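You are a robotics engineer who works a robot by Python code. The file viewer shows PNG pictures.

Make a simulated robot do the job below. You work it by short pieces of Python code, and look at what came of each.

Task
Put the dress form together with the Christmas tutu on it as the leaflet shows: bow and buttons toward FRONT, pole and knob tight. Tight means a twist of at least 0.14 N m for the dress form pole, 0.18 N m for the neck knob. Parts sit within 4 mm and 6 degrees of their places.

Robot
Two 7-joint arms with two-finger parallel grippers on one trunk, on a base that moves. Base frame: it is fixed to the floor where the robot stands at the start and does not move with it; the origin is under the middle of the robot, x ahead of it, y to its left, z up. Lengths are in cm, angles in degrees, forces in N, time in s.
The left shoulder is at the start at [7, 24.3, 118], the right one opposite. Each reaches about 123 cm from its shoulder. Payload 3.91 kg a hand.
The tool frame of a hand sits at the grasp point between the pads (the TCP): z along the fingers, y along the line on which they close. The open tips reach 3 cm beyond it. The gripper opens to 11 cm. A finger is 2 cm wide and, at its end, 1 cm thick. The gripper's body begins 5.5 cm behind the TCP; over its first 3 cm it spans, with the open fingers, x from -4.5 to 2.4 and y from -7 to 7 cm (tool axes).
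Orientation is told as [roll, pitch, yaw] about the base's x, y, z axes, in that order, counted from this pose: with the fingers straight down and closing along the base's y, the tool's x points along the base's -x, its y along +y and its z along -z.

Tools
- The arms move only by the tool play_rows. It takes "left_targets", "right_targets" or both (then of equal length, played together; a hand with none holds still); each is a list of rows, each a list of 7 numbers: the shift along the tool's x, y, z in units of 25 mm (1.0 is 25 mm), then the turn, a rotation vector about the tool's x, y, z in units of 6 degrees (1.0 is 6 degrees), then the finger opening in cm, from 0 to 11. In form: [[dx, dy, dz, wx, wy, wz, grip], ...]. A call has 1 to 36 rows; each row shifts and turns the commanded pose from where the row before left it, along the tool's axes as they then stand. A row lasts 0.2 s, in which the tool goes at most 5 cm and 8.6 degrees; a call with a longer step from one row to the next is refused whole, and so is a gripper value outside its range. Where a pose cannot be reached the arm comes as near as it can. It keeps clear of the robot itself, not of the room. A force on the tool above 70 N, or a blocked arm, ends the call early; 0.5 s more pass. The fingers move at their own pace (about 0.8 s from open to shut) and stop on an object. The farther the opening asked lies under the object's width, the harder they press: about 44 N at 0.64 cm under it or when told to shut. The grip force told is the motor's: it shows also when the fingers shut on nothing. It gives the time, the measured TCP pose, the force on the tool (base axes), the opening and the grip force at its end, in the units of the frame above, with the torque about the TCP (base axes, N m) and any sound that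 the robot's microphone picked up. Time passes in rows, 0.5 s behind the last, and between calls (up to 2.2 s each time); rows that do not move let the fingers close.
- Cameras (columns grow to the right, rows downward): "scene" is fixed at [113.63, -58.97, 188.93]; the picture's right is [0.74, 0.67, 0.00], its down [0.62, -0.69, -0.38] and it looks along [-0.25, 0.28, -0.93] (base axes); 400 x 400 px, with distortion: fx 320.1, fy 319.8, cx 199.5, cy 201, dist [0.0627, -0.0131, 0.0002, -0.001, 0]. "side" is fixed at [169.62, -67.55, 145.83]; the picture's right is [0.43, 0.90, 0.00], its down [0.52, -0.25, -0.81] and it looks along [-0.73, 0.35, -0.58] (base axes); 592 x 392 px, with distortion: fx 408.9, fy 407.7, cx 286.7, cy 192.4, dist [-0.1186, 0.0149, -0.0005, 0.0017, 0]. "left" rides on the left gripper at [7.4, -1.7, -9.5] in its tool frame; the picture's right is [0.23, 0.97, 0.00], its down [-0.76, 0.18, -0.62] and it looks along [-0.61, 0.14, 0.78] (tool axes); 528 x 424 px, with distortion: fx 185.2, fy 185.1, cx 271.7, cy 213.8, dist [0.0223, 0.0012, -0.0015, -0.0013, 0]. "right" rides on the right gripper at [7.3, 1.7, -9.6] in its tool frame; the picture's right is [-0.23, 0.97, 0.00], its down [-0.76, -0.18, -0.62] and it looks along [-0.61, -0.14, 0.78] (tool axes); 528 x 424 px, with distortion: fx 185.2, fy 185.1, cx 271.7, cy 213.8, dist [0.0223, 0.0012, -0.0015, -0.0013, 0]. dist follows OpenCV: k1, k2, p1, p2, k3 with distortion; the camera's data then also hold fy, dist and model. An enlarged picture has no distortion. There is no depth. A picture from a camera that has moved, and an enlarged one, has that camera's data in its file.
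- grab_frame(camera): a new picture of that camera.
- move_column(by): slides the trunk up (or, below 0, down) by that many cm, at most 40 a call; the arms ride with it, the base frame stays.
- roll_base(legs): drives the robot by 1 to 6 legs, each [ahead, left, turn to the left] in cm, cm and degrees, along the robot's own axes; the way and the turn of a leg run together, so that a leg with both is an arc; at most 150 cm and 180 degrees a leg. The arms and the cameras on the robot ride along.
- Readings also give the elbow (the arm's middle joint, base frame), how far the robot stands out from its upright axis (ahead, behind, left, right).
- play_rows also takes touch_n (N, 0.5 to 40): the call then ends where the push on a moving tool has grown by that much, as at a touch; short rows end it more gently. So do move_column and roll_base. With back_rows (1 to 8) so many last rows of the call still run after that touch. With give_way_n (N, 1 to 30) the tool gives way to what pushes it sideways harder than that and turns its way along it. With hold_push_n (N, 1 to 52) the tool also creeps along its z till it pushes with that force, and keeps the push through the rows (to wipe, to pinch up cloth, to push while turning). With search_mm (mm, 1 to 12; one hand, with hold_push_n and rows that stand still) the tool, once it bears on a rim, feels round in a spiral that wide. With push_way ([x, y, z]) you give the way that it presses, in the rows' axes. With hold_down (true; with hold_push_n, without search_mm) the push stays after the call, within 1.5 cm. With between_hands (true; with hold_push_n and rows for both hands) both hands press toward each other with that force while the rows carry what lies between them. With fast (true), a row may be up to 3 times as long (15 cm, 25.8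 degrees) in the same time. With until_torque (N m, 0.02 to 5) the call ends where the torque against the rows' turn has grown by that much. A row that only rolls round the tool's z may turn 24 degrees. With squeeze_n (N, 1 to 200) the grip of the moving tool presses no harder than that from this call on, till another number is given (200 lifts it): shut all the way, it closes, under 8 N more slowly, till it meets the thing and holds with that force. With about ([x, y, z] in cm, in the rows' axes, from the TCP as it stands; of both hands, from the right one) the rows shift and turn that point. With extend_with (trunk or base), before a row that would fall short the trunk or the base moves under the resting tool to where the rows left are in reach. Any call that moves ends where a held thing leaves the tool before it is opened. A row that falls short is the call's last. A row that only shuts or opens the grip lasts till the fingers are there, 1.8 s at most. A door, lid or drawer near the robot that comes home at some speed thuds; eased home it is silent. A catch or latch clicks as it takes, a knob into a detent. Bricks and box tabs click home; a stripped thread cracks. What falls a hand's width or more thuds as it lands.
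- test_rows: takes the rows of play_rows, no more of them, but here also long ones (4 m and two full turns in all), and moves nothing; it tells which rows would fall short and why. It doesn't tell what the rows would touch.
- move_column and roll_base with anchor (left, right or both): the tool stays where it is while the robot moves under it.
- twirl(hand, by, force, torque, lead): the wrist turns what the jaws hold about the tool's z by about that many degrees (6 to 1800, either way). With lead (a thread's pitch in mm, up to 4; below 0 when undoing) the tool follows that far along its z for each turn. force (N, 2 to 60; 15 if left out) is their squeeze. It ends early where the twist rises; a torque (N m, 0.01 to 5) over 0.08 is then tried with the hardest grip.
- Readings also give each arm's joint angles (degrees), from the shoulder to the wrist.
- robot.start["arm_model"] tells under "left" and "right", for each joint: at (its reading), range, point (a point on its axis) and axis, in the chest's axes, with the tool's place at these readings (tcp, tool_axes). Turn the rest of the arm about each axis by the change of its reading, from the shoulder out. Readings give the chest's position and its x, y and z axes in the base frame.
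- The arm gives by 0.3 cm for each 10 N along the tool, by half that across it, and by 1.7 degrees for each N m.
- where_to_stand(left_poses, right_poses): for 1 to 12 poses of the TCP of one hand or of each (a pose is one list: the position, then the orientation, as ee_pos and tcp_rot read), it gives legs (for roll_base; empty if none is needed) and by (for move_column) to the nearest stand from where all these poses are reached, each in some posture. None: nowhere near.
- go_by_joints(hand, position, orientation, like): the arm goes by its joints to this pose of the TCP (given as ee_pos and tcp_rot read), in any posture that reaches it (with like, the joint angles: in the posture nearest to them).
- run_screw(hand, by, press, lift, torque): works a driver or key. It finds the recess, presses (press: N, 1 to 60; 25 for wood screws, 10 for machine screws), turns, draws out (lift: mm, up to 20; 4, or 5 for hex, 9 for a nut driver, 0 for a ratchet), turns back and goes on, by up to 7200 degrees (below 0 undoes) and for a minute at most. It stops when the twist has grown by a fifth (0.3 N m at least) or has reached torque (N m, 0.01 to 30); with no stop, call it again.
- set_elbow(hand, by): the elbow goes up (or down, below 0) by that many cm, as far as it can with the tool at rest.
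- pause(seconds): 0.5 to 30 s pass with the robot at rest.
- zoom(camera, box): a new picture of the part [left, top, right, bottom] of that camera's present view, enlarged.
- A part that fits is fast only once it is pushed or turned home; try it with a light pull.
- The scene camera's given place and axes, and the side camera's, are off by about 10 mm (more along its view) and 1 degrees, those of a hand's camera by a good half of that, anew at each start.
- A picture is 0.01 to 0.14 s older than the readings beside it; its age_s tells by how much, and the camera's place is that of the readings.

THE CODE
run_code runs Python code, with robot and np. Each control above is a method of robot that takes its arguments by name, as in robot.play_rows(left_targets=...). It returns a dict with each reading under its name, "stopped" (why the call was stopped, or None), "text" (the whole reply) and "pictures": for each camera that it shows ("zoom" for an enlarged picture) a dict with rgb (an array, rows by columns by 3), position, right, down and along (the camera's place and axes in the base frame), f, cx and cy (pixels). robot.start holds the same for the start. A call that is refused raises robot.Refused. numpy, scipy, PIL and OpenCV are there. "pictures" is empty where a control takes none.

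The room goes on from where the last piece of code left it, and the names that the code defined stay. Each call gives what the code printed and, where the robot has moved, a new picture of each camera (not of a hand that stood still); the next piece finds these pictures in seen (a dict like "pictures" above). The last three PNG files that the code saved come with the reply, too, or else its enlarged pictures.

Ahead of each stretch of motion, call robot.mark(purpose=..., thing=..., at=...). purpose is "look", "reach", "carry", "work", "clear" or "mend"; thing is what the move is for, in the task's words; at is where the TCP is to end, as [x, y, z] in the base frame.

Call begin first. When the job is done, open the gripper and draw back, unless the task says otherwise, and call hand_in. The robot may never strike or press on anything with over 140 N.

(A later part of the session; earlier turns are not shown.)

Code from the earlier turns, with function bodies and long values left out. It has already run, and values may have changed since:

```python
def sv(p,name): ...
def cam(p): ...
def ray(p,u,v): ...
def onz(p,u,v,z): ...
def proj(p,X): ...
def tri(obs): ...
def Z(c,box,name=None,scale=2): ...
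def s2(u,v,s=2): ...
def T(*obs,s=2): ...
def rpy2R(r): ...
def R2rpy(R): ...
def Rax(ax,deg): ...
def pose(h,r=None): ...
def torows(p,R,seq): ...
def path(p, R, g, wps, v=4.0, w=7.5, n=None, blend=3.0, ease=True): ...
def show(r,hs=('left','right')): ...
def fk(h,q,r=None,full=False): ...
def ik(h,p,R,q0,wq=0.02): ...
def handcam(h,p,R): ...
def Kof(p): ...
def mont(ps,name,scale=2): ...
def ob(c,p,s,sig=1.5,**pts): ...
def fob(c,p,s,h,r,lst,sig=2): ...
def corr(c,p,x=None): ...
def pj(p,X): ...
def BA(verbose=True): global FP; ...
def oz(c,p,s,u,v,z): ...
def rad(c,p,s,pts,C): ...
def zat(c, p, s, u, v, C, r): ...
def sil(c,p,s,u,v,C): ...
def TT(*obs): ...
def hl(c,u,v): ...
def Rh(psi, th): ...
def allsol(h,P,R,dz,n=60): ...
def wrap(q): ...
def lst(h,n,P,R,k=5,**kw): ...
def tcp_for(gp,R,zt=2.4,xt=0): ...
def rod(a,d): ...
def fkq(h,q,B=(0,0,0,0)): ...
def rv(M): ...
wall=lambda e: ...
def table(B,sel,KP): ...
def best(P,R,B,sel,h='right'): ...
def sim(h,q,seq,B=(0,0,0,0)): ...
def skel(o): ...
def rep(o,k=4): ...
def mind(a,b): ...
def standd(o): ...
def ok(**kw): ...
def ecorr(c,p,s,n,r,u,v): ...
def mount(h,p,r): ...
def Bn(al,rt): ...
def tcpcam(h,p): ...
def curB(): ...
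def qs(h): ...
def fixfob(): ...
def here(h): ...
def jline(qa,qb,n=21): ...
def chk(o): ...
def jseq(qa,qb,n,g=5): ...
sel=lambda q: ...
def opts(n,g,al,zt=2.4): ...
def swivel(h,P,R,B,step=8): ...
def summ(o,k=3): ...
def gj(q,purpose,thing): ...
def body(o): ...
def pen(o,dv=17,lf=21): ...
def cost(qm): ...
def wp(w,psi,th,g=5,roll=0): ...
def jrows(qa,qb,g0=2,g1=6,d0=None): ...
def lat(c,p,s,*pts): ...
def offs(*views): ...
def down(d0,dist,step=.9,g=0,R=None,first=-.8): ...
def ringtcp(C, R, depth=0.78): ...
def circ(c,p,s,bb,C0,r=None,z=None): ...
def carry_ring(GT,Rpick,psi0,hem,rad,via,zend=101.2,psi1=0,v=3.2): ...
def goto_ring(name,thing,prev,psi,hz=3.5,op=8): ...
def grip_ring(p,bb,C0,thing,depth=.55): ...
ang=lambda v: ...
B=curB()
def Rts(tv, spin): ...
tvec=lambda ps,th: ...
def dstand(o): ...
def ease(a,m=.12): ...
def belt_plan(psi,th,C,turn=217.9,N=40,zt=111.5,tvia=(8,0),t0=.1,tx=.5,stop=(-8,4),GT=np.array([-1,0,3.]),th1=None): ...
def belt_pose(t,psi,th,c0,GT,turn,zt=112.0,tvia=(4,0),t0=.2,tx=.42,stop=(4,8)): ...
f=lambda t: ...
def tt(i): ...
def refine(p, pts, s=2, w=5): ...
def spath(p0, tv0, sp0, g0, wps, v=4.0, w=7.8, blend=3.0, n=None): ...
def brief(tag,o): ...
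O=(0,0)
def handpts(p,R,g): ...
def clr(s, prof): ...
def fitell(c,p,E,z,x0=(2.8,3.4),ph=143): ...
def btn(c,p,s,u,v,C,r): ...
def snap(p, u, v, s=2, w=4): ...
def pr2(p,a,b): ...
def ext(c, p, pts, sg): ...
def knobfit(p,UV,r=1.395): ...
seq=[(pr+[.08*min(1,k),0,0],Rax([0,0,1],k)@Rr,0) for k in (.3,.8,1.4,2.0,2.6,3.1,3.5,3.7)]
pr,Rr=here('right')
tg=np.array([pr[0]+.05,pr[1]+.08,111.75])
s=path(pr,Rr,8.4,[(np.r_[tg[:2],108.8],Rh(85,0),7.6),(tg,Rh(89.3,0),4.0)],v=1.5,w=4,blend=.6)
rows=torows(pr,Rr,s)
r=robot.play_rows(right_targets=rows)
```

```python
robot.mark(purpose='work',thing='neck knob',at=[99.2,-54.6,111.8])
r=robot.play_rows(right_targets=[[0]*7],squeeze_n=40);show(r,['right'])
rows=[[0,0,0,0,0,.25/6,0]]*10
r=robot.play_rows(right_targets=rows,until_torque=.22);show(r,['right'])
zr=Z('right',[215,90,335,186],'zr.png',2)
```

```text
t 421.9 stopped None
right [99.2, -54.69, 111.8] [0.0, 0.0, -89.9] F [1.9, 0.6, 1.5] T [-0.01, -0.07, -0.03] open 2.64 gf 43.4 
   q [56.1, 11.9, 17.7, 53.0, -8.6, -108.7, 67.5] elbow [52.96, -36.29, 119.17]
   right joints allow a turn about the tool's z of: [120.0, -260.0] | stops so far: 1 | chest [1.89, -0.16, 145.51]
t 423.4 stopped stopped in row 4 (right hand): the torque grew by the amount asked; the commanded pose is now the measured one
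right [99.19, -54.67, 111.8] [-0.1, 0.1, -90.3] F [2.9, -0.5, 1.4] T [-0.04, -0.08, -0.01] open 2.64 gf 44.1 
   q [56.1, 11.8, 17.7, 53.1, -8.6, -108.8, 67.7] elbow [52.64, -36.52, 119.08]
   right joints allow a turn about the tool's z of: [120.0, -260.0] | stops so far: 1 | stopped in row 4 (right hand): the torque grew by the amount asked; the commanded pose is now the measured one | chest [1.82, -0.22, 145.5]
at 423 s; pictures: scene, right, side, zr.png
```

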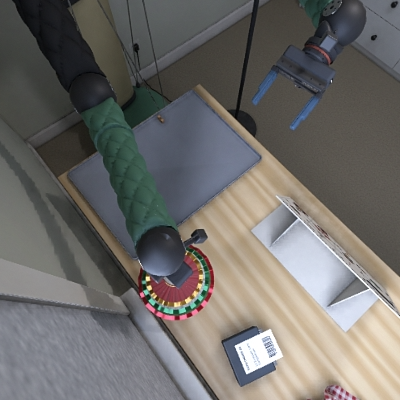

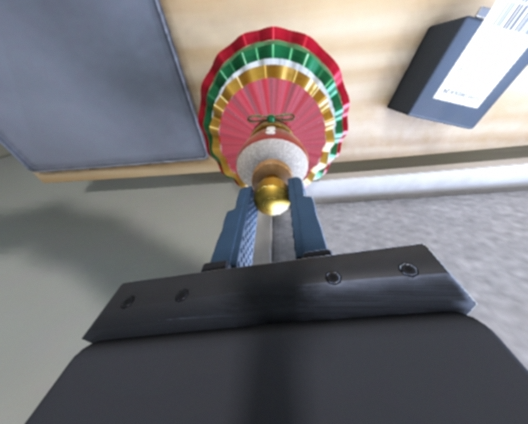

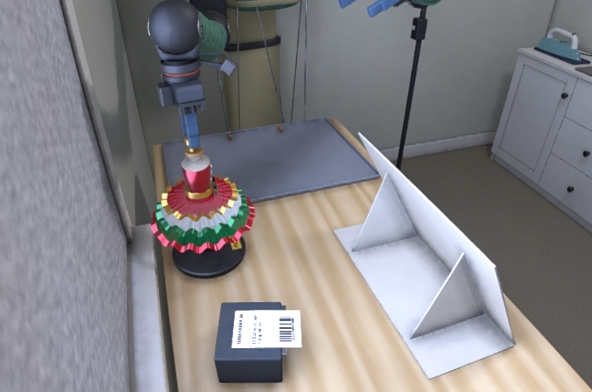

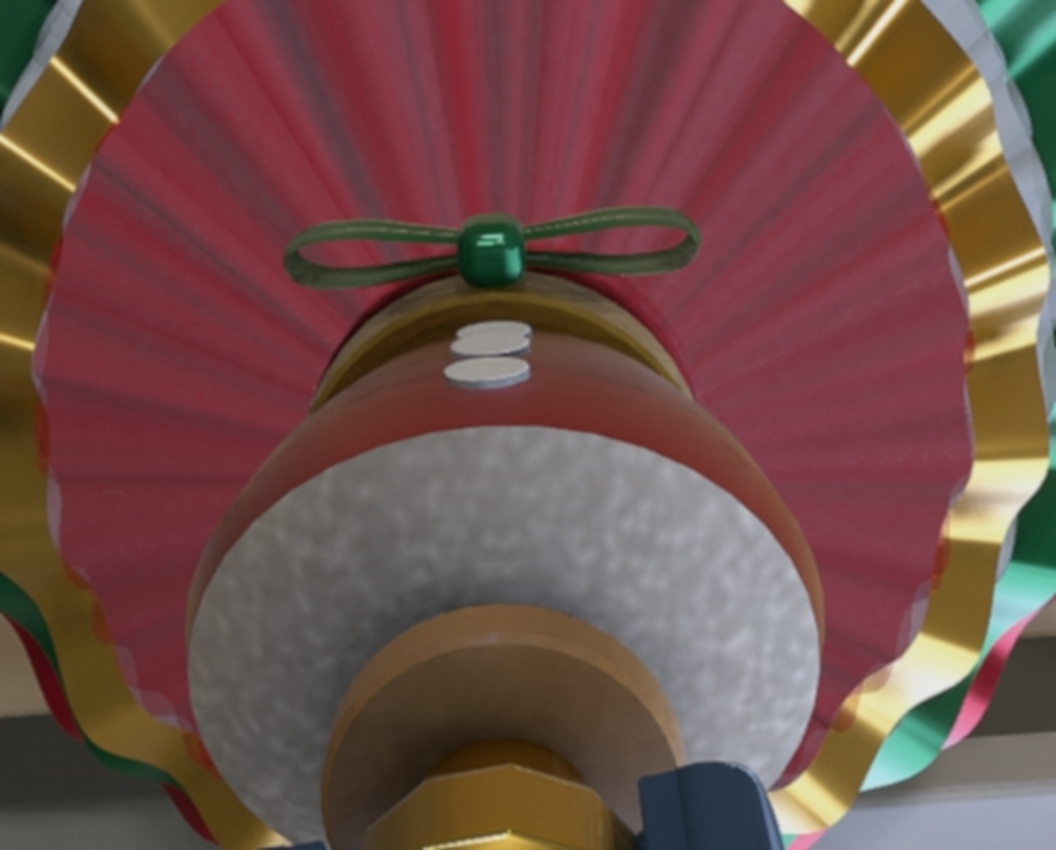

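```python
pr,Rr=here('right');pe=np.array([82,-40,119.])
s=spath(pr,O,89.7,5,[(pr+[0,0,4],O,89.7,6),(pe,np.array([28,0.]),84,8)],v=3.2,blend=1.6);rows=torows(pr,Rr,s)
o=sim('right',qs('right'),s,B);brief('back',o);print(clr(s,[(1.45,90,110.7),(1.8,90,107.5),(3.6,90,105),(9,90,97)]))
if ok(right_targets=rows):
    robot.mark(purpose='clear',thing='neck knob',at=pe.tolist())
    robot.play_rows(right_targets=[[0,0,0,0,0,0,5]])
    r=robot.play_rows(right_targets=rows);show(r)
    zl=Z('left',[215,100,305,200],'zl.png',2);zs_=Z('side',[140,125,270,285],'zs.png',2);zc=Z('scene',[128,232,224,328],'zc.png',2)
```

```text
back n 11 wall 16.0 q2 -4.0 12.0 q6 -114.0 left 32 end [  34.   -4.   21.  108.   -6. -111.   73.] [ 41. -22. 102.] err 0.0
[ 1.2  1.8  2.6  3.2  4.8  6.9  9.5 12.2 14.9 17.1 17.8]
t 427.8 stopped None
left [95.6, -14.66, 130.94] [-0.1, 65.0, 91.9] F [0.3, 0.7, 0.7] T [0.0, -0.02, -0.03] open 8.99 gf 0.1 
   q [66.7, 13.5, -54.0, 70.4, -77.1, 60.4, -49.6] elbow [56.77, 33.88, 126.46]
right [81.81, -40.11, 118.89] [27.6, 2.8, -95.3] F [-0.3, -0.1, 0.2] T [0.02, -0.03, 0.02] open 8.26 gf 0.0 
   q [33.5, -3.9, 20.8, 108.3, -5.9, -111.7, 73.3] elbow [39.32, -22.09, 102.7]
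   right joints allow a turn about the tool's z of: [40.0, -310.0] | stops so far: 1 | chest [1.66, -0.18, 145.49]
at 428 s; pictures: scene, right, side, zl.png, zs.png, zc.png
```

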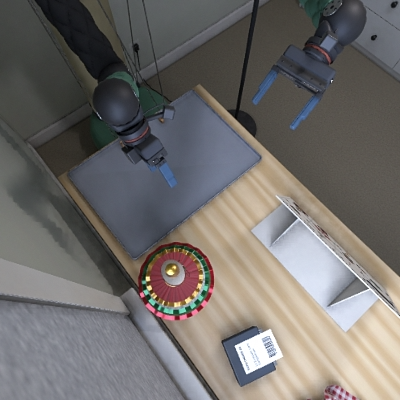

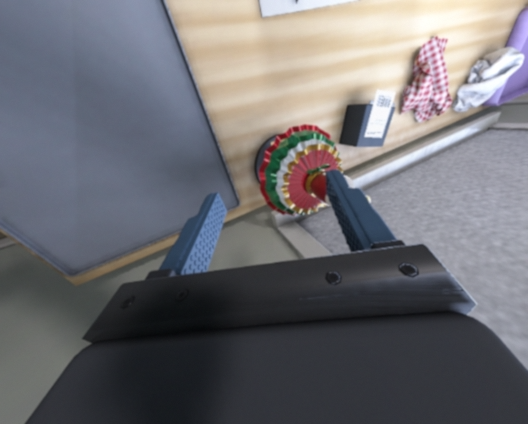

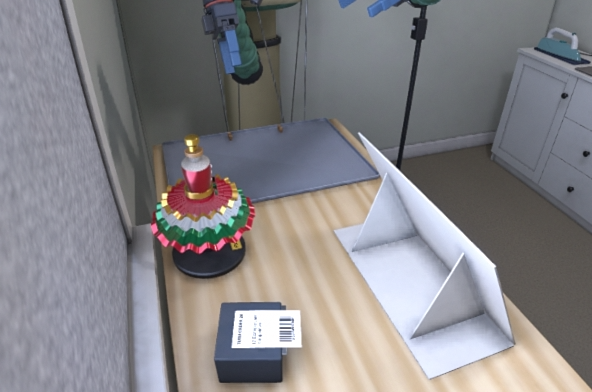

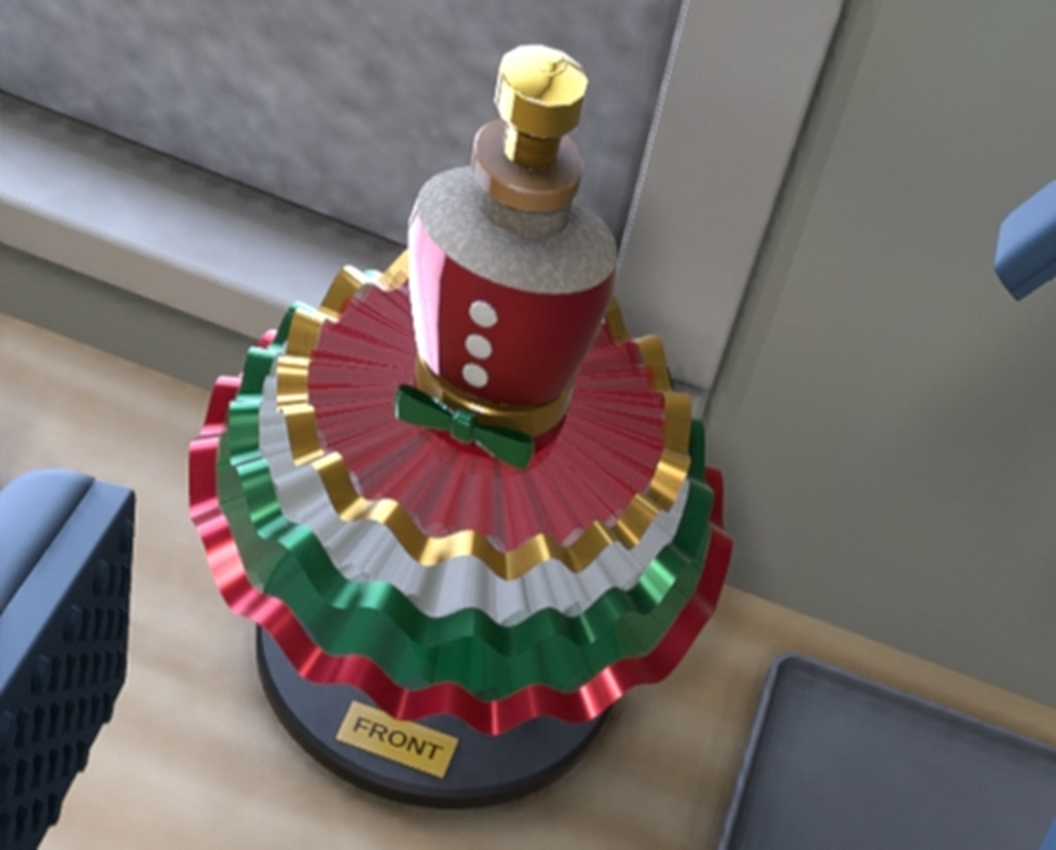

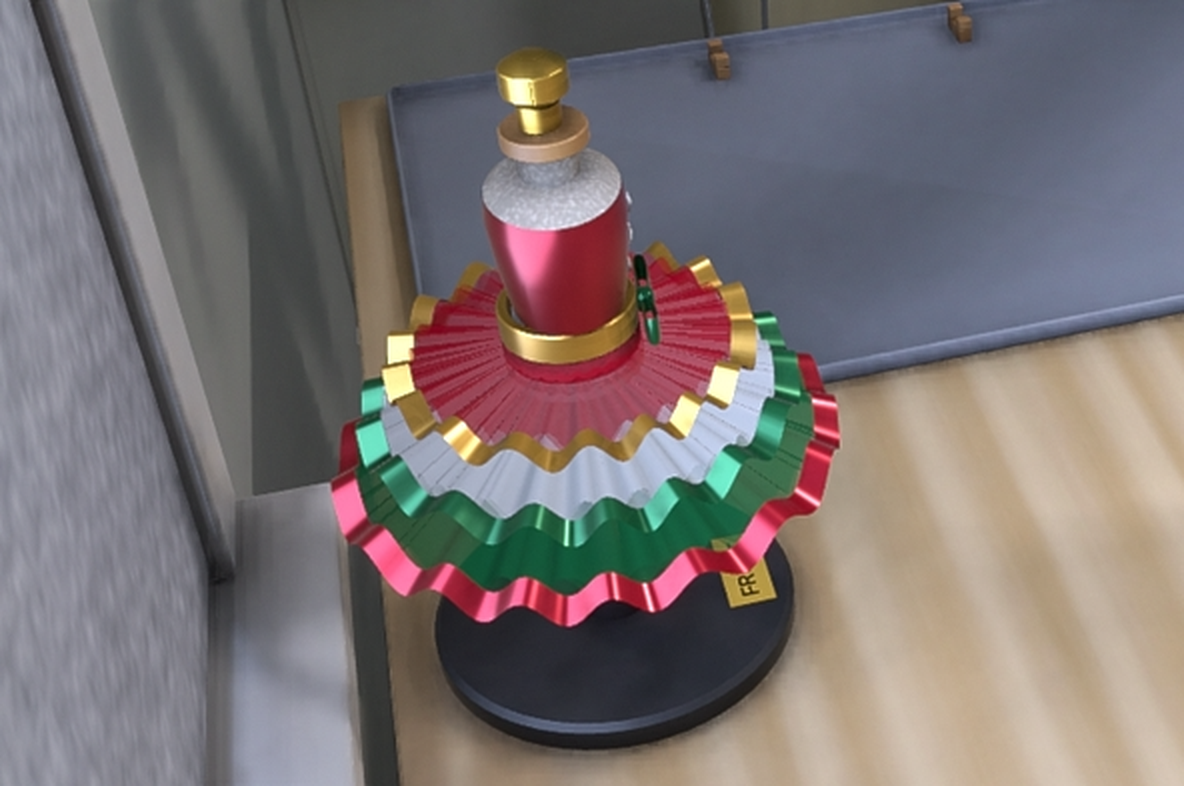

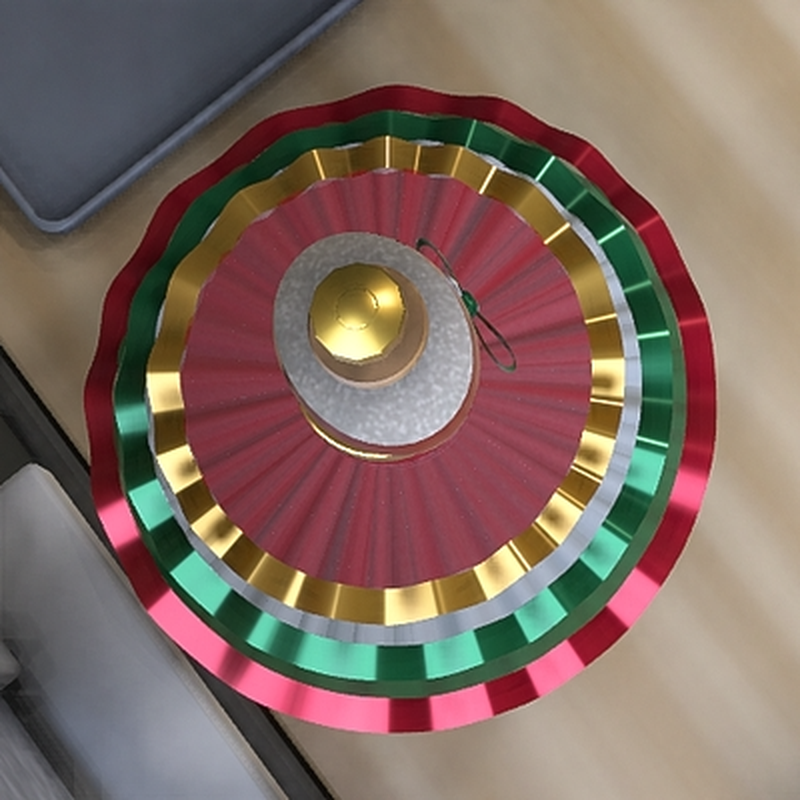

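```python
A_=oz('scene',zc,2,419,240,98.6);B_=oz('scene',zc,2,513,371,98.6);print('bow (scene)',(ang(B_-A_)+90)%360)
E6=refine(zc,[(345,233),(305,248),(280,280),(273,320),(281,365),(305,407),(345,437),(390,446),(435,434),(463,402),(474,360),(468,315),(445,272),(405,242),(365,232)],w=1.5)
print('bust (scene)',fitell('scene',zc,E6,104.45,ph=80))
L=[oz('left',zl,2,u,v,81.75) for u,v in((353,701),(459,739),(444,778),(336,737))];print('label',(ang(L[0]-L[1]+L[3]-L[2])+90)%360)
A_=oz('left',zl,2,400,386,98.95);B_=oz('left',zl,2,534,438,98.95);print('bow (left)',(ang(A_-B_)+90)%360)
```

```text
bow (scene) 79.23878296866688
bust (scene) (array([ 99.23, -54.38,   2.86,   3.49,  81.21]), 0.031)
label 81.66207417781446
bow (left) 81.2786906350764
at 428 s; pictures: none, as the robot has not moved
```

Request:
hand_in()

```text
Handed in.
```

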